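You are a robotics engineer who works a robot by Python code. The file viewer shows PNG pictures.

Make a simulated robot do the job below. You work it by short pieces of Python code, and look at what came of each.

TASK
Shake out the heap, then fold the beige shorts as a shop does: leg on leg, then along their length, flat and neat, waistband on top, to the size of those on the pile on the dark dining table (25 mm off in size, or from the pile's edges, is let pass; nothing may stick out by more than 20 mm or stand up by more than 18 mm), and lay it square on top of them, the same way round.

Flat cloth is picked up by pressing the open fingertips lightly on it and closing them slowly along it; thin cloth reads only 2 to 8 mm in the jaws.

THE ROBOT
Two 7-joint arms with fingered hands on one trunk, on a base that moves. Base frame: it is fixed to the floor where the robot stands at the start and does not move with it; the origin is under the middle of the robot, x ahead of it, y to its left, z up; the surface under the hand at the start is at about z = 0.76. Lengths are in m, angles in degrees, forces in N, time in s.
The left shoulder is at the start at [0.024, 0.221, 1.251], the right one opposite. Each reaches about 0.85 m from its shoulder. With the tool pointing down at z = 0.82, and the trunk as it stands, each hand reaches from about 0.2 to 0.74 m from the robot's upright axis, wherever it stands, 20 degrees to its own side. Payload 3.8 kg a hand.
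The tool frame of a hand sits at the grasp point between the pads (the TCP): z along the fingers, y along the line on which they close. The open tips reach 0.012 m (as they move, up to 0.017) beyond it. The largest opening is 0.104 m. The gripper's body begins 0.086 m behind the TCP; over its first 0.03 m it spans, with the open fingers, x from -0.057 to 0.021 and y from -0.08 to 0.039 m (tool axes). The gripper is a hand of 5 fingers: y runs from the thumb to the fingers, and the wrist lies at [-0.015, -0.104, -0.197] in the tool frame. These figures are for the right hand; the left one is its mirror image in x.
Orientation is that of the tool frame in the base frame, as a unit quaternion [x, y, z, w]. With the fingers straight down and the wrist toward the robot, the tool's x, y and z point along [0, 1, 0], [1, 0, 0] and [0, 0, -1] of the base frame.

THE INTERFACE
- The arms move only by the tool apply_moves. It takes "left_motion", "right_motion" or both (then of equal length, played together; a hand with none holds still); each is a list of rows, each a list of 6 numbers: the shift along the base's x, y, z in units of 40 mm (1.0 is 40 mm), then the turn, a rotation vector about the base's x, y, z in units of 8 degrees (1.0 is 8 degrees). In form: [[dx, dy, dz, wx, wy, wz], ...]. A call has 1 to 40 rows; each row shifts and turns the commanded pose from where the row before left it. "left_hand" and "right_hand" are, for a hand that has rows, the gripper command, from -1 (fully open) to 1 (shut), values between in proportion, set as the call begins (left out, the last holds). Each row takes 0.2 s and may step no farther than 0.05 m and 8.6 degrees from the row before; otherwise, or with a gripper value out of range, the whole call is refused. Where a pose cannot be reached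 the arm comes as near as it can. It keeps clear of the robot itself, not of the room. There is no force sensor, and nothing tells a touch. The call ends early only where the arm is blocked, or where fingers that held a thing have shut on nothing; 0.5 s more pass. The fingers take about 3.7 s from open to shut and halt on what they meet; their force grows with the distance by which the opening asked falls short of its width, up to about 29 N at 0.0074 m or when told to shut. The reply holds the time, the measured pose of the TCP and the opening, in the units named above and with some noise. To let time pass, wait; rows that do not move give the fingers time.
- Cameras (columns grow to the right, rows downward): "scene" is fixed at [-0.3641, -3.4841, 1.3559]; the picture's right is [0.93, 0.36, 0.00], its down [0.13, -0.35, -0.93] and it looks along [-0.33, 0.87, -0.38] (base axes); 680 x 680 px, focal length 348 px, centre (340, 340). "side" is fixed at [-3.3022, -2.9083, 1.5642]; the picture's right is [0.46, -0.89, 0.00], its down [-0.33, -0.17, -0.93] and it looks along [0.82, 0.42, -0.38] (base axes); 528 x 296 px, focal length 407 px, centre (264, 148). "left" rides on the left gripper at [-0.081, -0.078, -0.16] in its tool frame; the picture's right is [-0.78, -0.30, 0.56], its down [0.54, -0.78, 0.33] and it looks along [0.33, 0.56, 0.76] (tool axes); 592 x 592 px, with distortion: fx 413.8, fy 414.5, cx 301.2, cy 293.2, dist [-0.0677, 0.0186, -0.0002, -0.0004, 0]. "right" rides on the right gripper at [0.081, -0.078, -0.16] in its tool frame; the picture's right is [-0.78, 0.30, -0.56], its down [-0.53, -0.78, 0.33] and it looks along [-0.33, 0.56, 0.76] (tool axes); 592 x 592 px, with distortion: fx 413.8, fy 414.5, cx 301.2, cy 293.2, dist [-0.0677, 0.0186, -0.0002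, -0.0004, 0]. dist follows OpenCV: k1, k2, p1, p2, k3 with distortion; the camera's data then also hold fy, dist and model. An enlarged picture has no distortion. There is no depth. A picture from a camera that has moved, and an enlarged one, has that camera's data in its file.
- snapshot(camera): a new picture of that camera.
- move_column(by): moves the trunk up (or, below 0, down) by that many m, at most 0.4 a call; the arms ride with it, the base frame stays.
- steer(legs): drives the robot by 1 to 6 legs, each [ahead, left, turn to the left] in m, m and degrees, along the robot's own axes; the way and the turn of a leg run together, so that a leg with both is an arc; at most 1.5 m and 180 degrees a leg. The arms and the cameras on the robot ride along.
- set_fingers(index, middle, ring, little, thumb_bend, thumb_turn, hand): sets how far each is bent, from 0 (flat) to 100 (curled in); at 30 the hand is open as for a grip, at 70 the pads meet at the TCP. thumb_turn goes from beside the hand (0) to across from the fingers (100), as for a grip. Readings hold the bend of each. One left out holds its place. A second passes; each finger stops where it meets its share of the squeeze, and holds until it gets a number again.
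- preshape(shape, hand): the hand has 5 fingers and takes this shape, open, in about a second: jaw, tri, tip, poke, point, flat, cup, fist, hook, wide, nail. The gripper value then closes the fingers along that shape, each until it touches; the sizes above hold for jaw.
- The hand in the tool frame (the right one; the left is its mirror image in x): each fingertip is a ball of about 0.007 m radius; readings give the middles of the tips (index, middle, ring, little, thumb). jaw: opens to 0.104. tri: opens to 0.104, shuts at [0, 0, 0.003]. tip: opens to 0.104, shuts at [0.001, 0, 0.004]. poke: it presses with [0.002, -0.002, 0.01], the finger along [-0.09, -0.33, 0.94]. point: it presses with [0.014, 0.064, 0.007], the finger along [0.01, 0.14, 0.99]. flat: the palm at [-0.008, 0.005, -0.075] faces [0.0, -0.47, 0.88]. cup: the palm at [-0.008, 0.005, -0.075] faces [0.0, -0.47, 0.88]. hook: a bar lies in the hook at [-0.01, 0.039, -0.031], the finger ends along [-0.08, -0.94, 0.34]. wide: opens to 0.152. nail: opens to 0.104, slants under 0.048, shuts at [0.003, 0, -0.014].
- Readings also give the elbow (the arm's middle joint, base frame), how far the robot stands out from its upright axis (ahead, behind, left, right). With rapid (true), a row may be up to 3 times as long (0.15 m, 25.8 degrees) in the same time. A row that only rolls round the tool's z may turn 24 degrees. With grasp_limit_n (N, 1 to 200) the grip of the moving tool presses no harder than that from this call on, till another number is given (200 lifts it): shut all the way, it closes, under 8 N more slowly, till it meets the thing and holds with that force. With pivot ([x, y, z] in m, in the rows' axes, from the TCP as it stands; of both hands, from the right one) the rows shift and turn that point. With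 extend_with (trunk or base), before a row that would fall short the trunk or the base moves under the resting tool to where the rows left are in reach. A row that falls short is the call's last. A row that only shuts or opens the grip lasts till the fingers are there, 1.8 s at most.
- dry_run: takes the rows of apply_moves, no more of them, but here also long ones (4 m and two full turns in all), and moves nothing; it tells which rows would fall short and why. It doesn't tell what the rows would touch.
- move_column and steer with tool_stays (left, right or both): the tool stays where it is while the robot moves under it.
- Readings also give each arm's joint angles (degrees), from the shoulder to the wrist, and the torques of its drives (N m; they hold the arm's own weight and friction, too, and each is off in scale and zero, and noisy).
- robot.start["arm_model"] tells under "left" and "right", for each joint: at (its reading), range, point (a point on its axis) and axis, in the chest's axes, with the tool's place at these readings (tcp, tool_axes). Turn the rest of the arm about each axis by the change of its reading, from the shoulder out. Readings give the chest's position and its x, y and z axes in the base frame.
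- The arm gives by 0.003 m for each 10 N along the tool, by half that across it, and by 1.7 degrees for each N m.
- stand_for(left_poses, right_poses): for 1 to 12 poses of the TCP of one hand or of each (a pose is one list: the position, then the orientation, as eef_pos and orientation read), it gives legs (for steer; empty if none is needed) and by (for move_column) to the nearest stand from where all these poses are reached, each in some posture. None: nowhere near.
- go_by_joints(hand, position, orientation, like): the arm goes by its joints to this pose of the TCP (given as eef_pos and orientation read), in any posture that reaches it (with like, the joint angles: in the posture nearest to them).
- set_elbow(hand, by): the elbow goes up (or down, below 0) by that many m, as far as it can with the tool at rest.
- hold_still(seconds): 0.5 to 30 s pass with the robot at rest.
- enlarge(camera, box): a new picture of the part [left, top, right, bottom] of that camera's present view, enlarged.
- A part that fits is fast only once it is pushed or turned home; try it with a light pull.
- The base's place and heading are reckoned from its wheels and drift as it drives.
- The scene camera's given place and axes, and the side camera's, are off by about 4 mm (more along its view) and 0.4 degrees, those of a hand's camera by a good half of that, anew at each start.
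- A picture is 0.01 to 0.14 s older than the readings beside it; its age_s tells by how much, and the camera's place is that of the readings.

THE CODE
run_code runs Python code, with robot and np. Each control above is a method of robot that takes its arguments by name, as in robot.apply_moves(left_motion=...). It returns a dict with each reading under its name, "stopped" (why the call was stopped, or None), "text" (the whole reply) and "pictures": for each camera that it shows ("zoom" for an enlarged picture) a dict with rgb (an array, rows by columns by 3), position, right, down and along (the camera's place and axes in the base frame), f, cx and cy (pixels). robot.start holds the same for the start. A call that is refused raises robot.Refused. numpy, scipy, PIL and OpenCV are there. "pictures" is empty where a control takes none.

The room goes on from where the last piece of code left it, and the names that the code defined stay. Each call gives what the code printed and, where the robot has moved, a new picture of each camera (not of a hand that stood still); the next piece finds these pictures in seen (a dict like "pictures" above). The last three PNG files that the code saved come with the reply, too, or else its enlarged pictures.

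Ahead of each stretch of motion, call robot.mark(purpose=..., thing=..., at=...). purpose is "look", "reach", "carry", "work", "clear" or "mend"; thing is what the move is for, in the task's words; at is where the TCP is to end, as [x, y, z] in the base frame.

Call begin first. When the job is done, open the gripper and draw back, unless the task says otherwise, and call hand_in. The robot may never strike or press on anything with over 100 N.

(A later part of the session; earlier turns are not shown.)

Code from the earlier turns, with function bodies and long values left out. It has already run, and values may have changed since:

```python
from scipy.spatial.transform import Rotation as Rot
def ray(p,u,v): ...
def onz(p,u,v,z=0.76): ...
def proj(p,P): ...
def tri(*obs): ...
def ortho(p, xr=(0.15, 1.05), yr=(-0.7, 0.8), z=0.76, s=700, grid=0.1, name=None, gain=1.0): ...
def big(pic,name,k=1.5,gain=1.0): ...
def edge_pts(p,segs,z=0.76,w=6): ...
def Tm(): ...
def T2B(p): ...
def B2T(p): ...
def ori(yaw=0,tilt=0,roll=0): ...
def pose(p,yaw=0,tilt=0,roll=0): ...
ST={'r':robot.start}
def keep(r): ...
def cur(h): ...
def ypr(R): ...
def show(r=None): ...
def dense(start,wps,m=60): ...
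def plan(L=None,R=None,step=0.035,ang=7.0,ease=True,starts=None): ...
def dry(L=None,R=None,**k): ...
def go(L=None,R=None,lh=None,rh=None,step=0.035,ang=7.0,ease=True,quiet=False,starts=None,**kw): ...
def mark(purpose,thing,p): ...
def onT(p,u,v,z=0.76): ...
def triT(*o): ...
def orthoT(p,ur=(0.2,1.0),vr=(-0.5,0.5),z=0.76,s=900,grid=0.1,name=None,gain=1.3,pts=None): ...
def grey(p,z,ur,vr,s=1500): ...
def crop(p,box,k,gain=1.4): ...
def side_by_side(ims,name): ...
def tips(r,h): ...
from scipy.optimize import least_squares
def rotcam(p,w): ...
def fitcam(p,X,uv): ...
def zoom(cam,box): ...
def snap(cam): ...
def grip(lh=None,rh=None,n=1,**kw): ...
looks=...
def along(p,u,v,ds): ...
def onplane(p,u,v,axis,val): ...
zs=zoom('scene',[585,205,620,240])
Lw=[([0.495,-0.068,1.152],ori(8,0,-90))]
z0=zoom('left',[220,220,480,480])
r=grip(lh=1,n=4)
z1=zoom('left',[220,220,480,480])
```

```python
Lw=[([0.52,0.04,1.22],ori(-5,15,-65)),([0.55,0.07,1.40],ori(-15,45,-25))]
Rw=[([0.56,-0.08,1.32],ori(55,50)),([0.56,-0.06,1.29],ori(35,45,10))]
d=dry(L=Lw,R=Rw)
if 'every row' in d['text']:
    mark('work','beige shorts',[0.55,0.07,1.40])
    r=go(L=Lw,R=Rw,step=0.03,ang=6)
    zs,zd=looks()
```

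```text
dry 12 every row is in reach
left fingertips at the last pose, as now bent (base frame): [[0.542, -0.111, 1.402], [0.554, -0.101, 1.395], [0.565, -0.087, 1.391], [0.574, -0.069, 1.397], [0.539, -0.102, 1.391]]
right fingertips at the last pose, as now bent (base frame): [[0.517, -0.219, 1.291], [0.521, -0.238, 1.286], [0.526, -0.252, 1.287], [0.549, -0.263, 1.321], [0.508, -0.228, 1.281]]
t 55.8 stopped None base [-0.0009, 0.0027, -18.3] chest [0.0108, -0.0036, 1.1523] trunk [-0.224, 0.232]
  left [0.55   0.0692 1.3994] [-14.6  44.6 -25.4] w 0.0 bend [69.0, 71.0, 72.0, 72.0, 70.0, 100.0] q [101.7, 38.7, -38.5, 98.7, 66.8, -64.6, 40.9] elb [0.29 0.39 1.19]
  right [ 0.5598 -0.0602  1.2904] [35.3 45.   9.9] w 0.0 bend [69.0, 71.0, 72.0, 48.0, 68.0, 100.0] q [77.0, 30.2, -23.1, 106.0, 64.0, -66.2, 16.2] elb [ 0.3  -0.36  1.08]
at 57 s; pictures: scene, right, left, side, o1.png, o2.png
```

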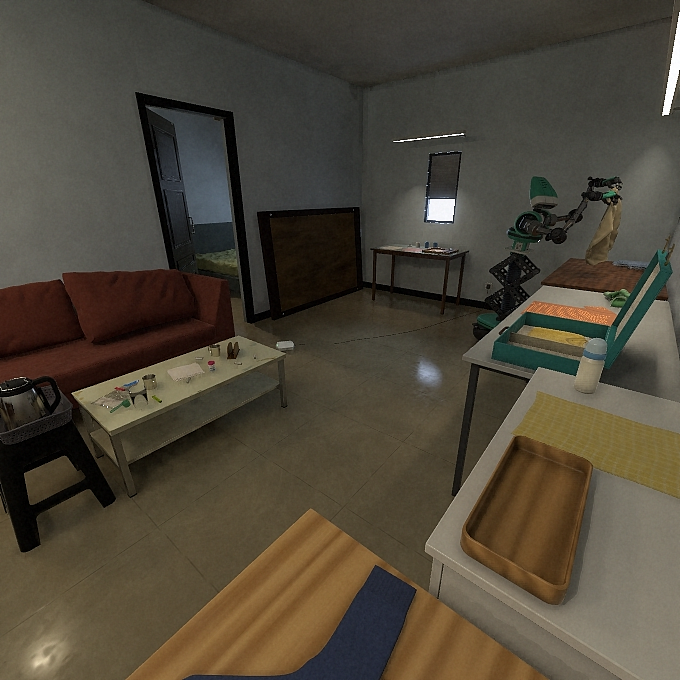

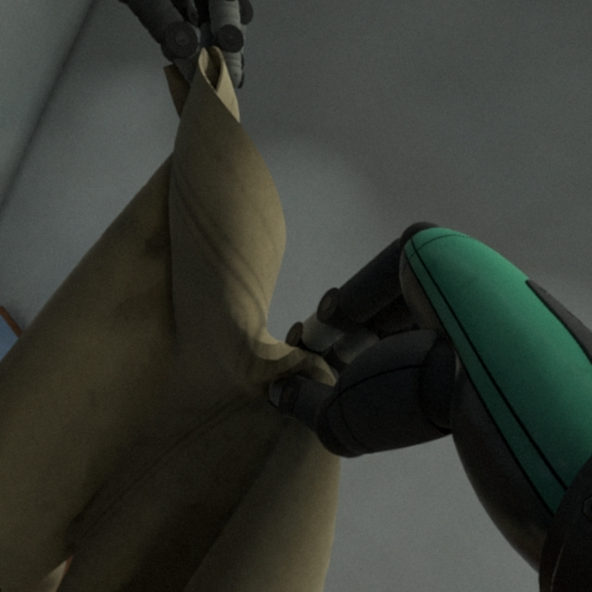

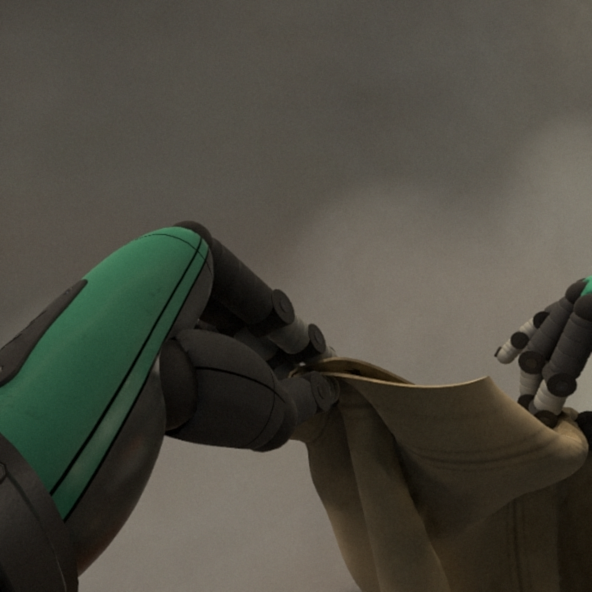

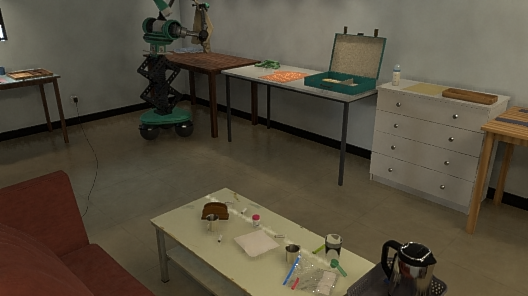

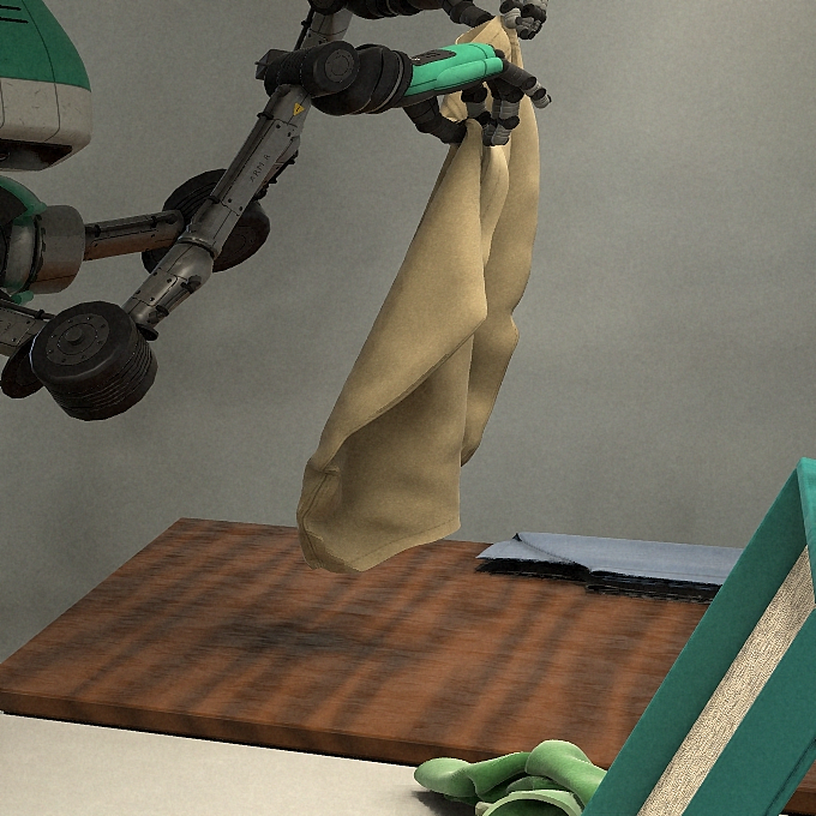

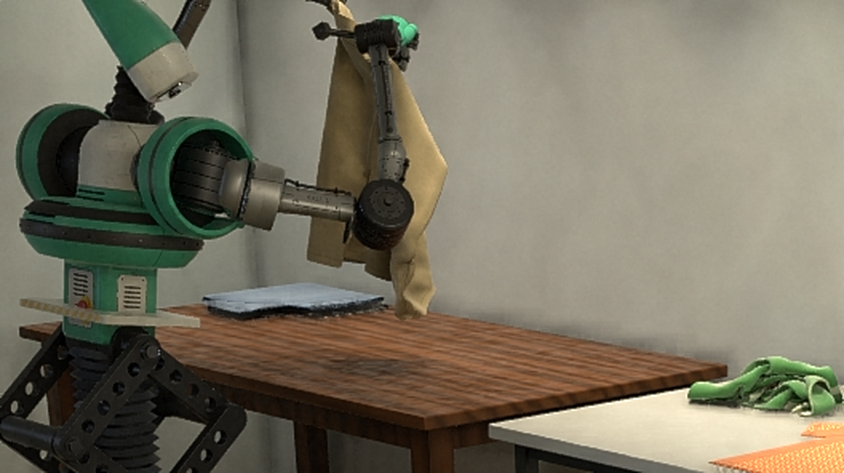

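```python
mark('reach','beige shorts',[0.52,-0.22,1.12])
r=grip(rh=-0.2,n=3)
Rw=[([0.50,-0.14,1.29],ori(35,40,20)),([0.52,-0.22,1.13],ori(10,0,85))]
d=dry(R=Rw)
r=go(R=Rw,step=0.03,ang=7)
r=keep(robot.hold_still(seconds=1.0))
zs,zd=looks()
```

```text
dry 15 every row is in reach
right fingertips at the last pose, as now bent (base frame): [[0.466, -0.37, 1.135], [0.465, -0.371, 1.118], [0.465, -0.377, 1.103], [0.466, -0.39, 1.088], [0.388, -0.36, 1.13]]
t 62.9 stopped None base [-0.0009, 0.0027, -18.3] chest [0.011, -0.0037, 1.1515] trunk [-0.224, 0.232]
  left [0.5496 0.0698 1.3994] [-15.   45.  -24.8] w 0.0 bend [69.0, 71.0, 72.0, 72.0, 70.0, 100.0] q [102.6, 39.5, -39.6, 98.8, 67.4, -63.9, 40.8] elb [0.29 0.39 1.19]
  right [ 0.5206 -0.2198  1.1298] [ 9.8  0.1 84.7] w 0.0615 bend [46.0, 46.0, 46.0, 46.0, 47.0, 99.0] q [35.0, 36.3, 8.4, 97.5, 106.8, -74.1, 38.0] elb [ 0.18 -0.4   0.95]
at 65 s; pictures: scene, right, side, o1.png, o2.png
```

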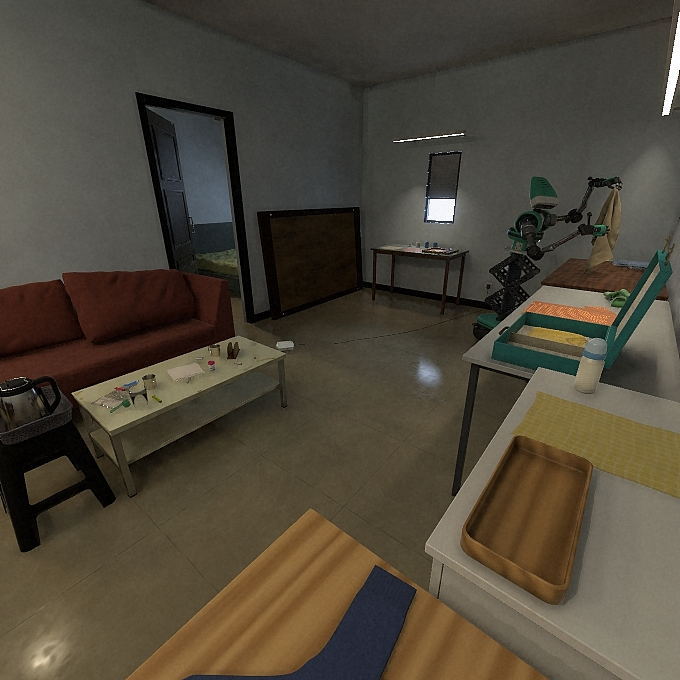

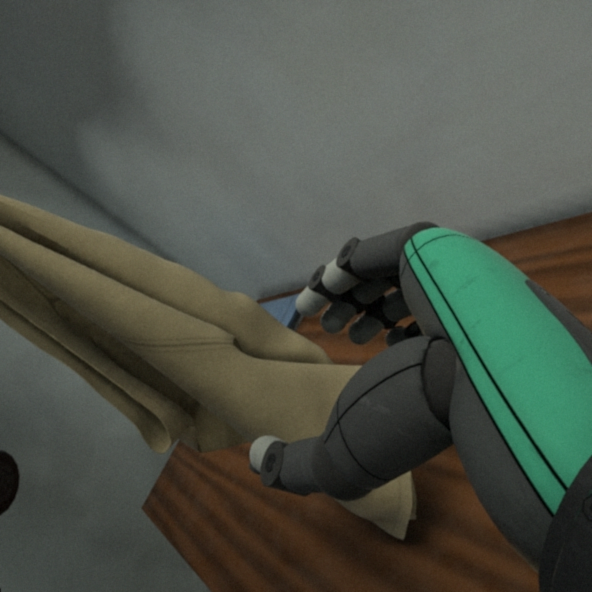

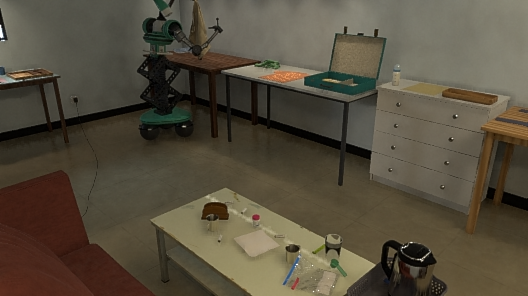

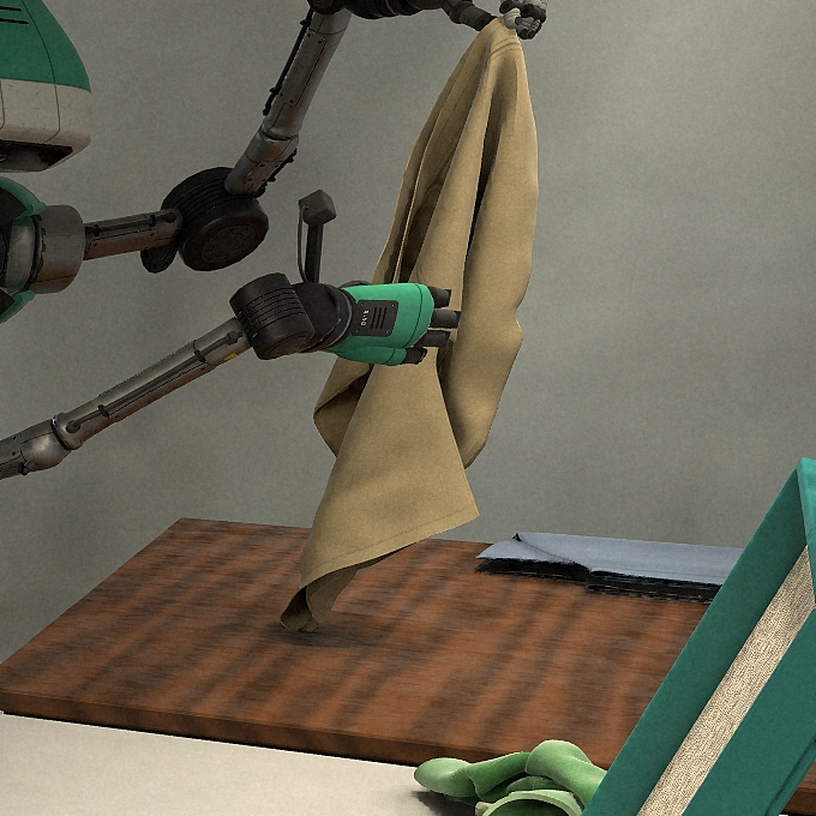

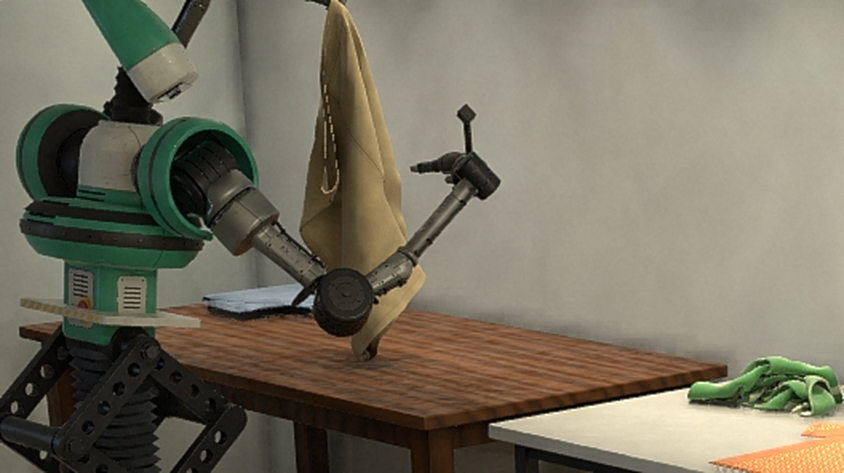

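```python
pr=snap('right');pl=snap('left')
z1=zoom('right',[0,230,270,500]);big(z1,'o1.png',1.6,1.9)
zd=zoom('side',[172,10,232,44]);big(zd,'o2.png',2,1.6)
zs=zoom('scene',[580,205,630,255]);big(zs,'o3.png',1.2,1.6)
```

```text
at 71 s; pictures: o1.png, o2.png, o3.png
```

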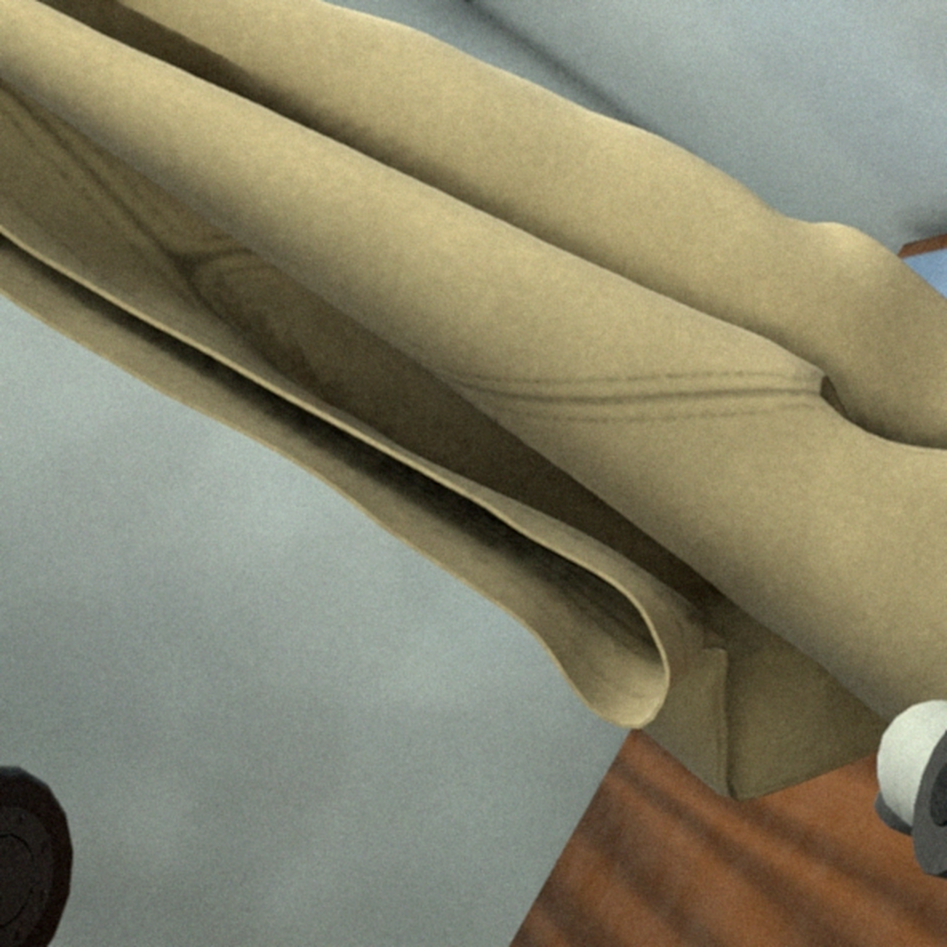

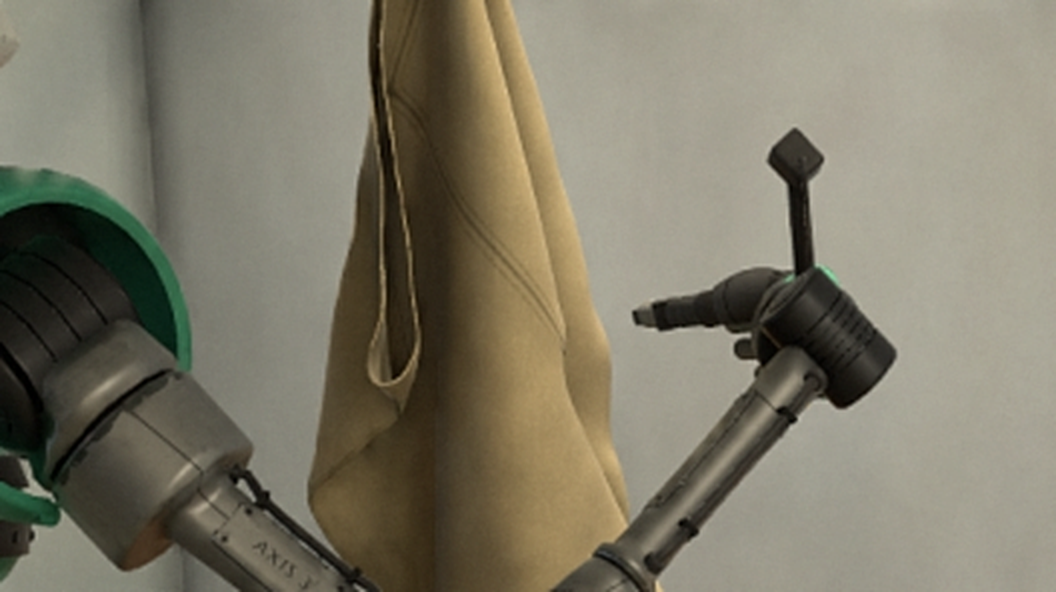

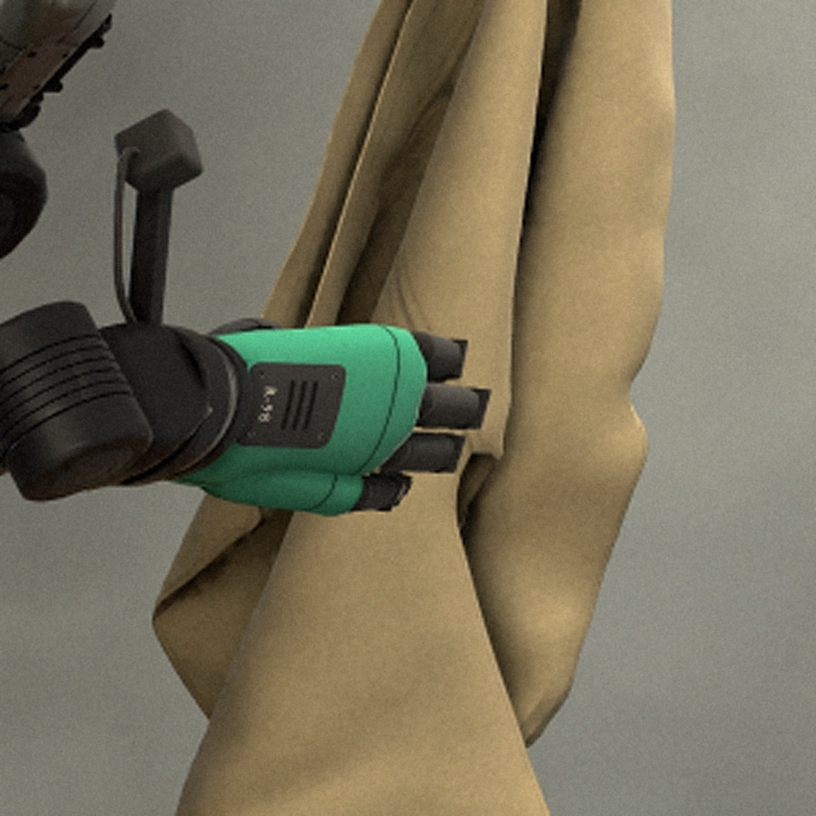

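```python
print('corner',triT((z1,652/1.6,722/1.6),(zd,392/2,386/2)))
print('seam at band',triT((z1,712/1.6,645/1.6),(zd,400/2,415/2)))
print('far layer',triT((z1,622/1.6,590/1.6),(zd,418/2,320/2)))
print('near layer',triT((z1,545/1.6,640/1.6),(zd,380/2,325/2)))
print('fold',triT((z1,735/1.6,798/1.6),(zd,310/2,495/2)))
print('T',triT((z1,190/1.6,262/1.6),(zd,392/2,95/2)))
```

```text
corner (array([0.4731, 0.0316, 1.069 ]), [0.005, 0.005])
seam at band (array([0.5024, 0.0672, 1.0478]), [0.0033, 0.0033])
far layer (array([0.4992, 0.0322, 1.1022]), [0.0105, 0.0105])
near layer (array([0.4805, 0.0514, 1.1037]), [0.0053, 0.0053])
fold (array([0.4636, 0.1143, 0.9957]), [0.0056, 0.0056])
T (array([0.5314, 0.0977, 1.2395]), [0.003, 0.003])
at 71 s; pictures: none, as the robot has not moved
```

```python
Rg=ori(-35,0,105);zt=Rg.as_matrix()[:,2]@Tm();G=np.array([0.496,0.057,1.08]);print(zt)
Rw=[(G-0.085*zt,Rg)]
d=dry(R=Rw+[(G,Rg)])
if 'every row' in d['text']:
    mark('reach','beige shorts',G)
    r=go(R=Rw,step=0.03,ang=6)
    z2=zoom('right',[110,220,370,480]);big(z2,'o1.png',1.4,1.9)
    zd=zoom('side',[172,10,232,44]);big(zd,'o2.png',1.6,1.6)
```

```text
[0.55403229 0.79124012 0.25881905]
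dry 11 every row is in reach
right fingertips at the last pose, as now bent (base frame): [[0.515, -0.128, 1.087], [0.517, -0.125, 1.07], [0.518, -0.125, 1.054], [0.513, -0.131, 1.035], [0.467, -0.065, 1.081]]
t 77.4 stopped None base [-0.0009, 0.0027, -18.3] chest [0.0114, -0.0037, 1.1506] trunk [-0.224, 0.232]
  left [0.5494 0.0696 1.3996] [-15.   45.  -24.8] w 0.0 bend [69.0, 71.0, 72.0, 72.0, 70.0, 100.0] q [102.8, 39.4, -39.6, 98.7, 67.4, -64.0, 40.8] elb [0.29 0.39 1.19]
  right [ 0.4482 -0.0099  1.0589] [-34.8  -0.4 105.1] w 0.0615 bend [46.0, 46.0, 46.0, 46.0, 47.0, 99.0] q [30.6, 44.7, -60.9, 137.5, 126.3, 55.3, 1.7] elb [ 0.15 -0.41  0.94]
at 78 s; pictures: scene, right, side, o1.png, o2.png
```

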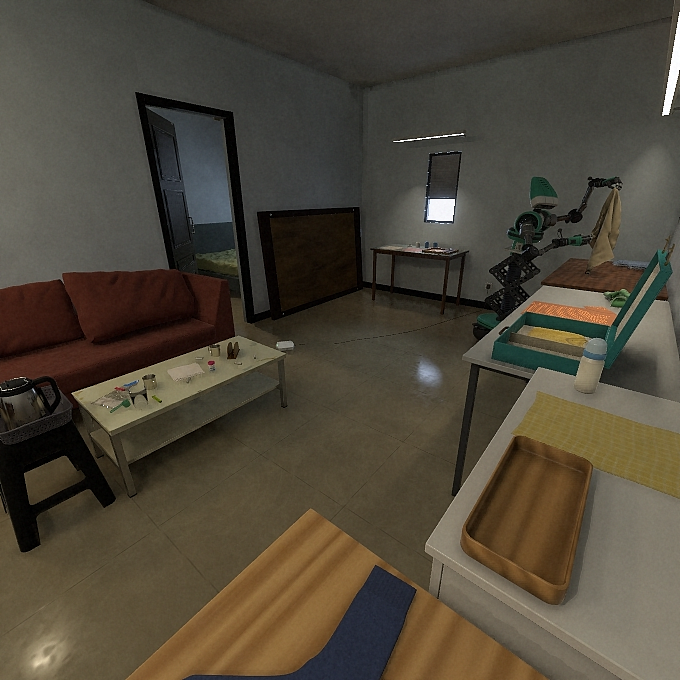

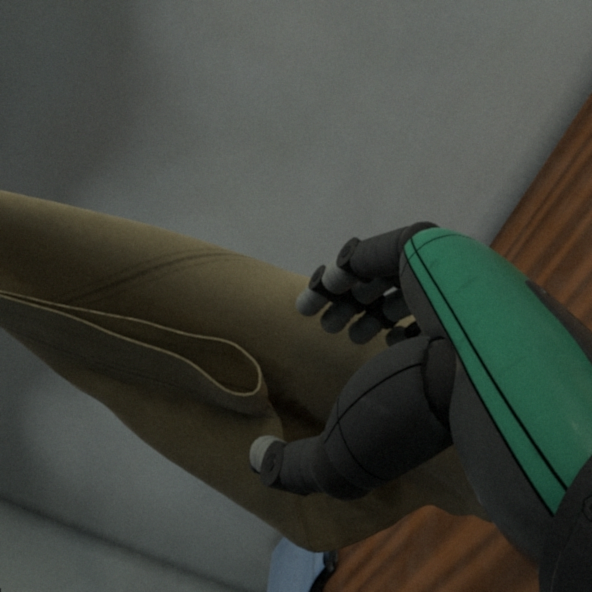

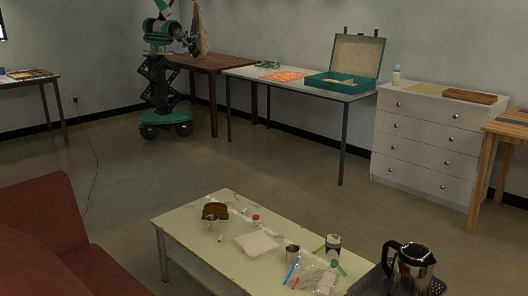

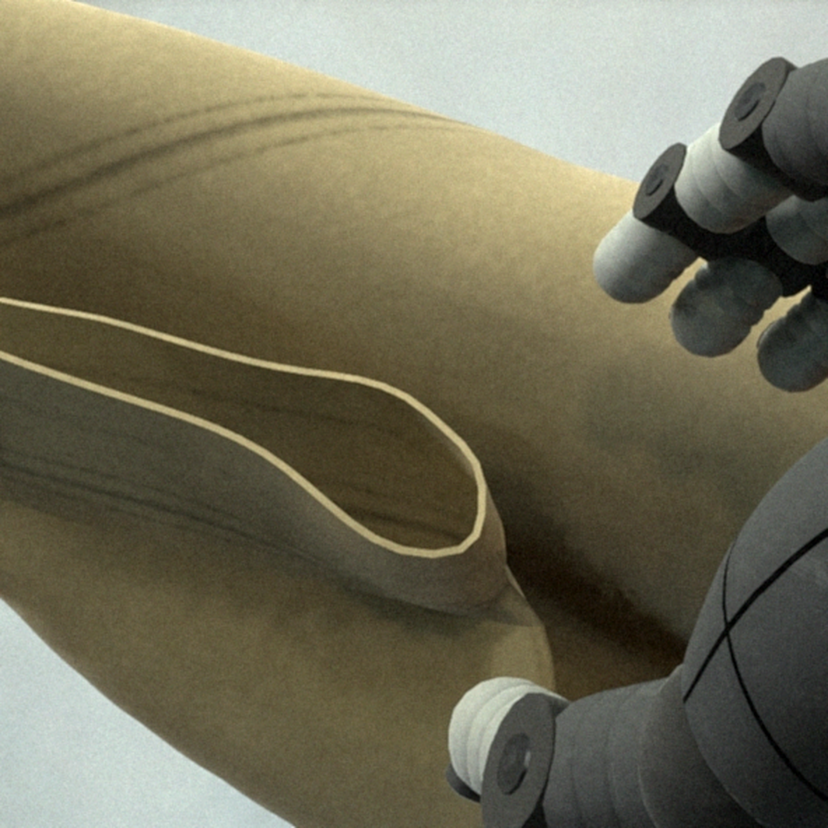

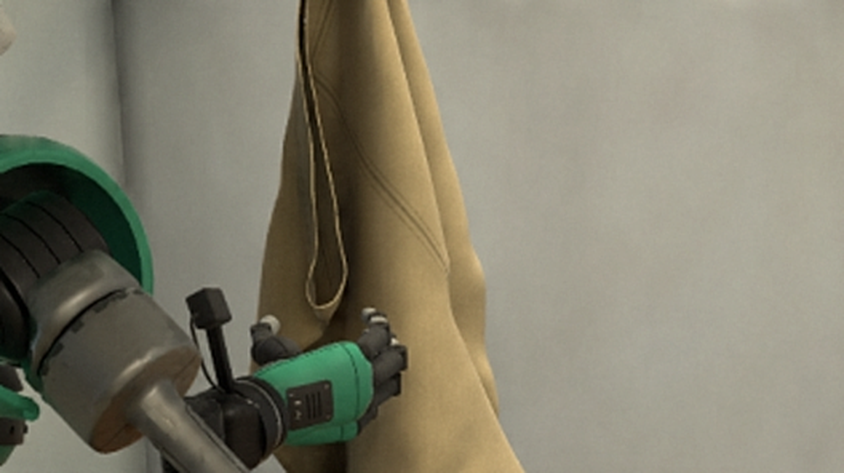

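```python
C,e=triT((z1,655/1.6,718/1.6),(z2,468/1.4,545/1.4));print(C,e)
C2,e=triT((z1,712/1.6,645/1.6),(z2,510/1.4,585/1.4));print(C2,e)
G=C+0.026*np.array([0.59,0.69,-0.42])+0.024*np.array([0.27,0.32,0.9]);print(G)
mark('reach','beige shorts',G)
r=go(R=[(G,Rg)],step=0.025)
z0=zoom('right',[110,220,370,480])
r=grip(rh=1,n=4);show();print(r['right_fingertips'])
z3=zoom('right',[110,220,370,480])
side_by_side([crop(z0,(0,0,592,592),1,1.9),crop(z3,(0,0,592,592),1,1.9)],'o1.png')
```

```text
[0.476  0.0327 1.064 ] [0.0006, 0.0006]
[0.5029 0.0578 1.0483] [0.0, 0.0]
[0.49782 0.05832 1.07468]
t 79.2 stopped None base [-0.0009, 0.0027, -18.3] chest [0.0111, -0.0034, 1.1514] trunk [-0.224, 0.232]
  left [0.5495 0.0699 1.3993] [-15.   45.  -24.8] w 0.0 bend [69.0, 71.0, 72.0, 72.0, 70.0, 100.0] q [102.6, 39.5, -39.6, 98.8, 67.4, -63.9, 40.8] elb [0.29 0.39 1.19]
  right [0.4972 0.0579 1.0737] [-3.480e+01  1.000e-01  1.049e+02] w 0.0615 bend [46.0, 46.0, 46.0, 46.0, 47.0, 99.0] q [39.9, 28.0, -63.0, 124.0, 131.6, 55.5, -5.7] elb [ 0.2  -0.34  0.92]
t 83.3 stopped None base [-0.0009, 0.0027, -18.3] chest [0.0112, -0.0034, 1.1514] trunk [-0.224, 0.232]
  left [0.5495 0.0699 1.3995] [-15.   45.  -24.8] w 0.0 bend [69.0, 71.0, 72.0, 72.0, 70.0, 100.0] q [102.6, 39.5, -39.6, 98.8, 67.4, -63.9, 40.8] elb [0.29 0.39 1.19]
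  right [0.498  0.0583 1.0745] [-3.480e+01  1.000e-01  1.049e+02] w 0.0 bend [70.0, 72.0, 72.0, 72.0, 70.0, 100.0] q [40.0, 27.9, -63.0, 124.0, 131.8, 55.5, -5.9] elb [ 0.2  -0.34  0.92]
[[0.0058, 0.0032, 0.005], [-0.012, -0.0017, 0.0043], [-0.0277, -0.0018, -0.0002], [-0.0423, 0.0012, -0.012], [0.0014, -0.0088, 0.0021]]
at 84 s; pictures: scene, right, side, o1.png
```

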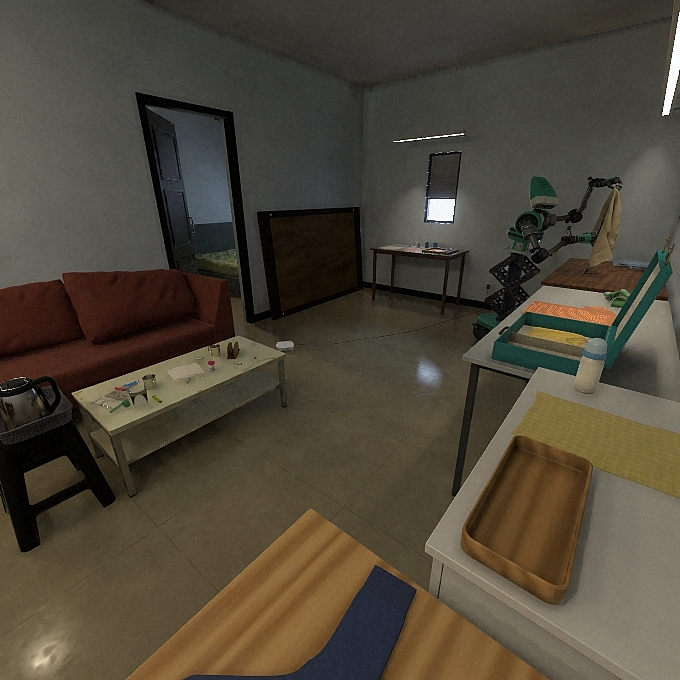

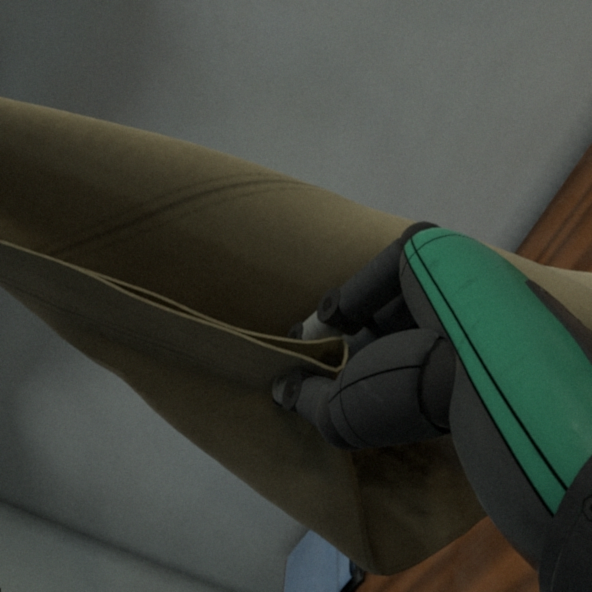

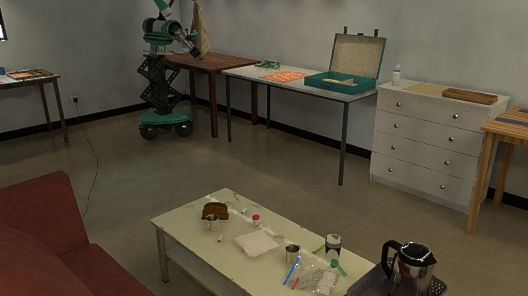

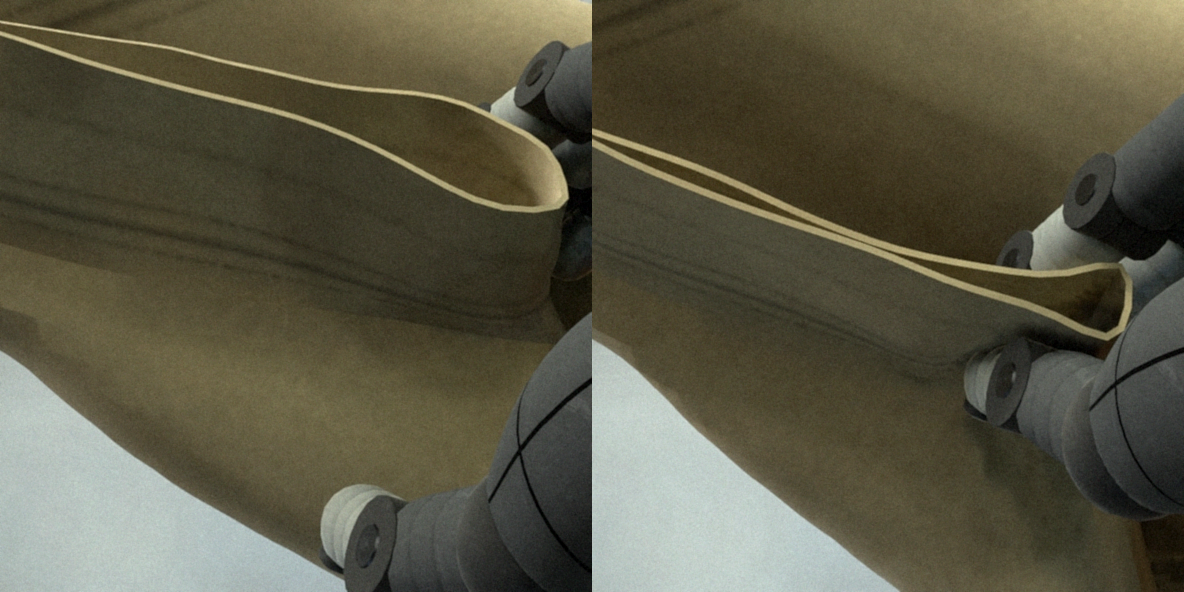

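```python
AM=robot.start['arm_model'];print(ST['r']['chest axes'],ST['r']['chest position'])
def fk(h,q,chest=None):
    m=AM[h];Rm=np.eye(3);t=np.zeros(3);pts=[]
    for i in range(7):
        ax=np.array(m['axis'][i]);ax/=np.linalg.norm(ax);p=np.array(m['point'][i])
        pts.append(Rm@p+t)
        Ri=Rot.from_rotvec(ax*np.radians(q[i]-m['at'][i])).as_matrix()
        t=Rm@(p-Ri@p)+t;Rm=Rm@Ri
    P=Rm@np.array(m['tcp'])+t;Rt=Rm@np.array(m['tool_axes']).T
    cp,cR=chest or chestnow()
    return cR@P+cp,cR@Rt,np.array([cR@p+cp for p in pts])
def chestnow():  # in table frame
    r=ST['r'];return B2T(r['chest position']),Tm().T@np.array(r['chest axes']).T
def ik(h,p,R,q0,chest=None,wq=0.0004):
    m=AM[h];lo,hi=np.array(m['range']).T;Rt=Tm().T@R.as_matrix();q0=np.clip(np.array(q0,float),lo+2.1,hi-2.1)
    def f(q):
        P,Rr,pts=fk(h,q,chest)
        return np.r_[(P-p)*10,Rot.from_matrix(Rr@Rt.T).as_rotvec()*2,(q-q0)*wq]
    s=least_squares(f,q0,bounds=(lo+2,hi-2),x_scale=30)
    P,Rr,pts=fk(h,s.x,chest)
    return s.x,np.linalg.norm(P-p),np.degrees(np.linalg.norm(s.fun[3:6])/2),pts
def chain(h,wps,q=None,chest=None):
    q=q if q is not None else ST['r'][h+'_joint angles']
    for p,R in wps:
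        q,e,ea,pts=ik(h,np.array(p),R,q,chest)
        print(h[0],np.round(p,2),'q',q.round(0),'err %.3f %.1f'%(e,ea),'elb',pts[3].round(2),'wr',pts[5].round(2))
    return q
for h in('left','right'): print(fk(h,ST['r'][h+'_joint angles'])[0].round(3),cur(h)[0].round(3))
chain('left',[([0.55,0.14,1.38],ori(-10,45,-20)),([0.66,-0.05,1.36],ori(-45,45,0)),([0.71,-0.15,1.30],ori(-65,45,15)),([0.71,0.05,1.0],ori(-70,45,15)),([0.71,0.32,0.80],ori(-75,45,10))])
chain('right',[([0.52,-0.12,1.18],ori(-15,20,70)),([0.55,-0.19,1.38],ori(0,45,30)),([0.42,-0.28,1.36],ori(-40,45,45)),([0.38,-0.15,1.30],ori(-65,45,60)),([0.38,0.05,1.0],ori(-70,45,70)),([0.38,0.32,0.80],ori(-70,45,80))])
```

```text
[[0.9392, -0.3124, -0.1424], [0.3157, 0.9489, -0.0001], [0.1351, -0.0449, 0.9898]] [0.0112, -0.0034, 1.1514]
[0.549 0.071 1.4  ] [0.55 0.07 1.4 ]
[0.498 0.059 1.075] [0.498 0.058 1.074]
l [0.55 0.14 1.38] q [100.  49. -38. 105.  66. -66.  41.] err 0.000 0.0 elb [0.26 0.43 1.17] wr [0.37 0.26 1.43]
l [ 0.66 -0.05  1.36] q [106.  15. -46.  65.  72. -52.   3.] err 0.000 0.0 elb [0.34 0.27 1.2 ] wr [0.52 0.11 1.43]
l [ 0.71 -0.15  1.3 ] q [106.  -6. -42.  35.  81. -43. -35.] err 0.000 0.0 elb [0.34 0.17 1.21] wr [0.59 0.03 1.36]
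l [0.71 0.05 1.  ] q [ 59.  19. -26.  64.  97. -49. -71.] err 0.000 0.0 elb [0.29 0.3  0.99] wr [0.6  0.24 1.06]
l [0.71 0.32 0.8 ] q [  66.   26.  -12.   11.  107.  -76. -118.] err 0.041 12.8 elb [0.29 0.34 1.03] wr [0.56 0.48 0.9 ]
r [ 0.52 -0.12  1.18] q [ 156.   73. -145.  129.  162.   14.    4.] err 0.004 2.7 elb [ 0.12 -0.5   1.22] wr [ 0.37 -0.28  1.18]
r [ 0.55 -0.19  1.38] q [ 168.   63. -124.  105.   93.  -30.   51.] err 0.000 0.0 elb [ 0.12 -0.47  1.28] wr [ 0.36 -0.3   1.42]
r [ 0.42 -0.28  1.36] q [ 168.   89. -103.  137.   60.  -72.   85.] err 0.000 0.0 elb [ 0.06 -0.51  1.18] wr [ 0.2  -0.29  1.38]
r [ 0.38 -0.15  1.3 ] q [ 166.   43. -101.  142.   60. -112.  139.] err 0.021 6.5 elb [ 0.14 -0.4   1.36] wr [ 0.18 -0.07  1.32]
r [0.38 0.05 1.  ] q [ 131.   -7. -120.  128.   41. -113.  170.] err 0.049 25.6 elb [ 0.3  -0.16  1.29] wr [0.2  0.05 1.06]
r [0.38 0.32 0.8 ] q [ 25. -21. -90.  54. -88. -86. 149.] err 0.056 17.5 elb [ 0.12 -0.09  0.89] wr [0.16 0.22 0.78]
at 84 s; pictures: none, as the robot has not moved
```

```python
Lw=[([0.55,0.10,1.395],ori(-12,45,-22)),([0.55,0.13,1.39],ori(-10,45,-20)),([0.55,0.16,1.38],ori(-5,45,-15))]
Rw=[([0.52,-0.06,1.12],ori(5,0,90)),([0.54,-0.15,1.25],ori(8,25,60)),([0.55,-0.17,1.38],ori(5,45,35))]
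chain('right',Rw)
d=dry(L=Lw,R=Rw)
if 'every row' in d['text']:
    mark('work','beige shorts',[0.55,-0.17,1.38])
    r=go(L=Lw,R=Rw,step=0.03,ang=6)
    def looks(gs=1.5):
        zs=zoom('scene',[545,175,670,300]);zd=zoom('side',[140,0,280,79])
        big(zs,'o1.png',1.1,gs);big(zd,'o2.png',1.6,gs);return zs,zd
    zs,zd=looks()
```

```text
r [ 0.52 -0.06  1.12] q [ 66.  65. -61. 114. 147. -14.  22.] err 0.000 0.0 elb [ 0.18 -0.48  1.08] wr [ 0.43 -0.27  1.1 ]
r [ 0.54 -0.15  1.25] q [ 90.  70. -57. 104. 125. -36.  23.] err 0.000 0.0 elb [ 0.17 -0.49  1.14] wr [ 0.44 -0.34  1.28]
r [ 0.55 -0.17  1.38] q [111.  63. -58. 103.  87. -45.  40.] err 0.000 0.0 elb [ 0.19 -0.47  1.19] wr [ 0.38 -0.31  1.41]
dry 18 every row is in reach
left fingertips at the last pose, as now bent (base frame): [[0.573, -0.026, 1.382], [0.581, -0.01, 1.376], [0.588, 0.004, 1.375], [0.59, 0.024, 1.383], [0.568, -0.017, 1.372]]
right fingertips at the last pose, as now bent (base frame): [[0.475, -0.325, 1.382], [0.476, -0.34, 1.371], [0.477, -0.355, 1.368], [0.473, -0.374, 1.37], [0.467, -0.328, 1.372]]
t 90.3 stopped None base [-0.0009, 0.0027, -18.3] chest [0.0114, -0.0038, 1.1506] trunk [-0.224, 0.232]
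  left [0.5505 0.1596 1.3802] [ -4.7  44.8 -15.2] w 0.0 bend [69.0, 71.0, 72.0, 72.0, 70.0, 100.0] q [103.0, 49.6, -40.4, 106.6, 58.4, -72.7, 44.6] elb [0.26 0.43 1.18]
  right [ 0.5507 -0.1706  1.3793] [ 4.8 45.3 35.2] w 0.0 bend [70.0, 72.0, 72.0, 72.0, 70.0, 100.0] q [117.6, 64.9, -66.4, 102.6, 89.3, -41.1, 40.7] elb [ 0.18 -0.48  1.21]
at 91 s; pictures: scene, right, left, side, o1.png, o2.png
```

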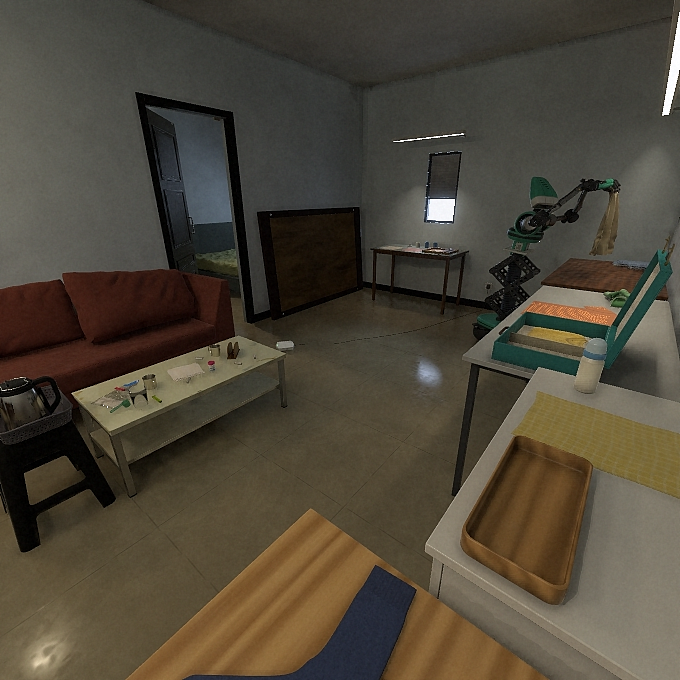

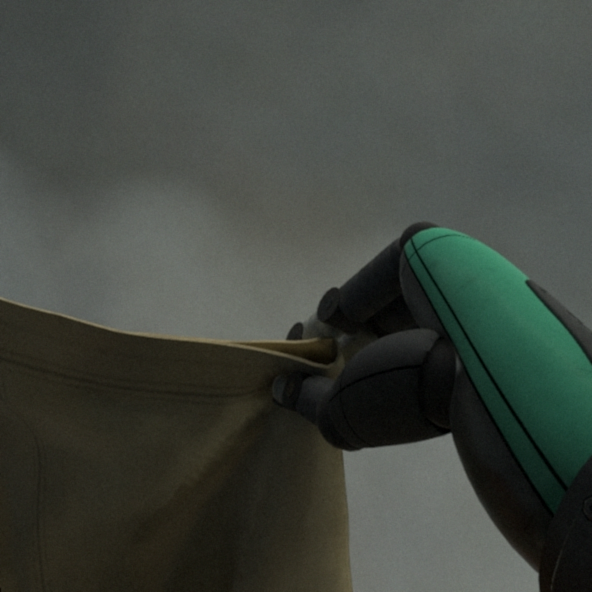

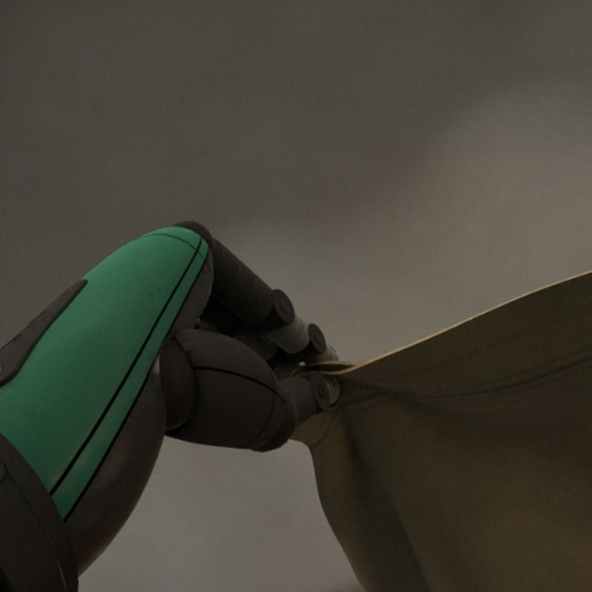

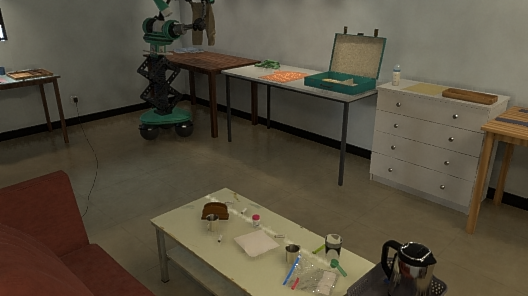

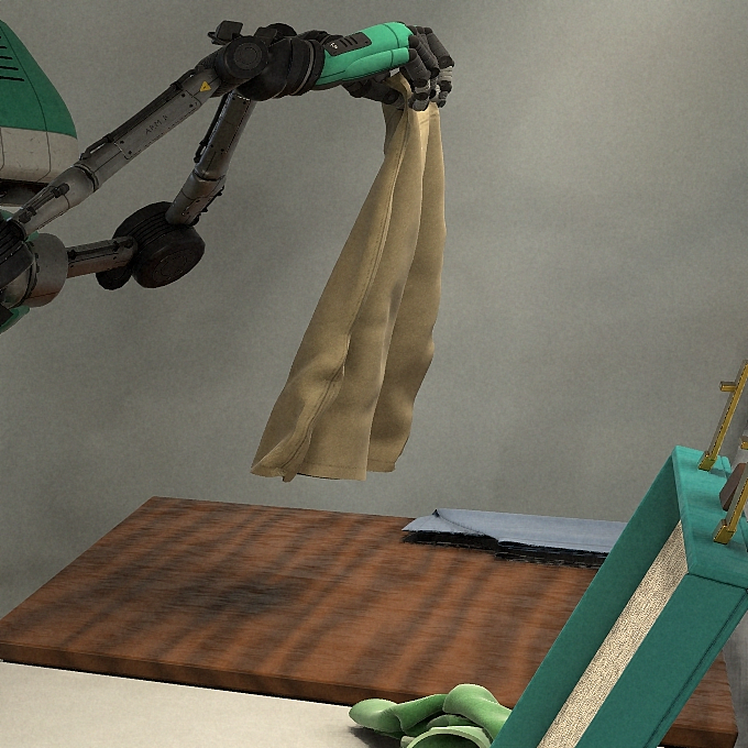

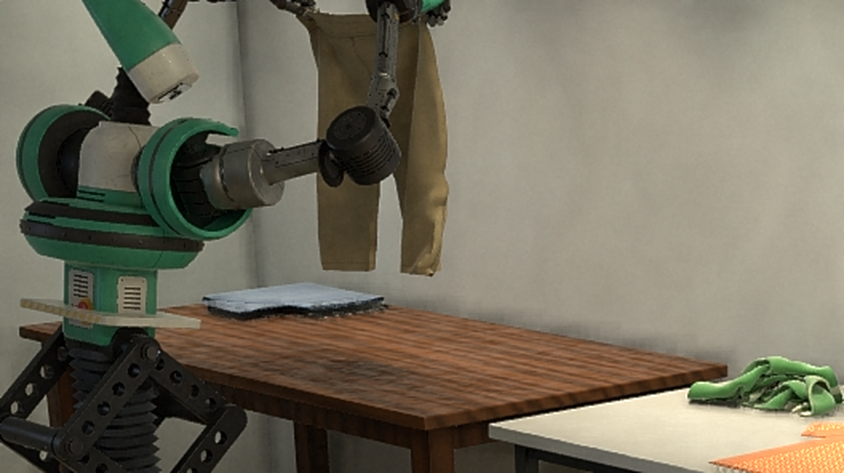

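```python
def rowsT(ds): return [list(np.array(d)@Tm().T/0.04)+[0,0,0] for d in ds]
sh=[[0.03,0,0.05],[-0.06,0,-0.11],[0.06,0,0.11],[-0.06,0,-0.11],[0.06,0,0.11],[-0.06,0,-0.11],[0.03,0,0.06],[0,0,0]]
mark('work','beige shorts',[0.55,-0.17,1.38])
r=keep(robot.apply_moves(left_motion=rowsT(sh),right_motion=rowsT(sh),rapid=True));show()
r=keep(robot.hold_still(seconds=1.5))
zs=zoom('scene',[565,180,655,270]);zd=zoom('side',[150,0,250,56]);big(zs,'o1.png',1.2,1.6);big(zd,'o2.png',1.8,1.8)
```

```text
t 95.2 stopped None base [-0.001, 0.0027, -18.3] chest [0.0112, -0.0036, 1.1517] trunk [-0.224, 0.232]
  left [0.5535 0.1598 1.3791] [ -4.7  44.8 -15.2] w 0.0 bend [69.0, 71.0, 72.0, 72.0, 70.0, 100.0] q [102.5, 49.5, -40.4, 106.4, 58.1, -72.3, 44.4] elb [0.26 0.43 1.18]
  right [ 0.5532 -0.171   1.3781] [ 5.  45.3 35. ] w 0.0 bend [70.0, 72.0, 72.0, 72.0, 70.0, 100.0] q [116.6, 64.6, -65.8, 102.3, 89.3, -41.1, 40.1] elb [ 0.18 -0.48  1.2 ]
at 98 s; pictures: scene, side, o1.png, o2.png
```

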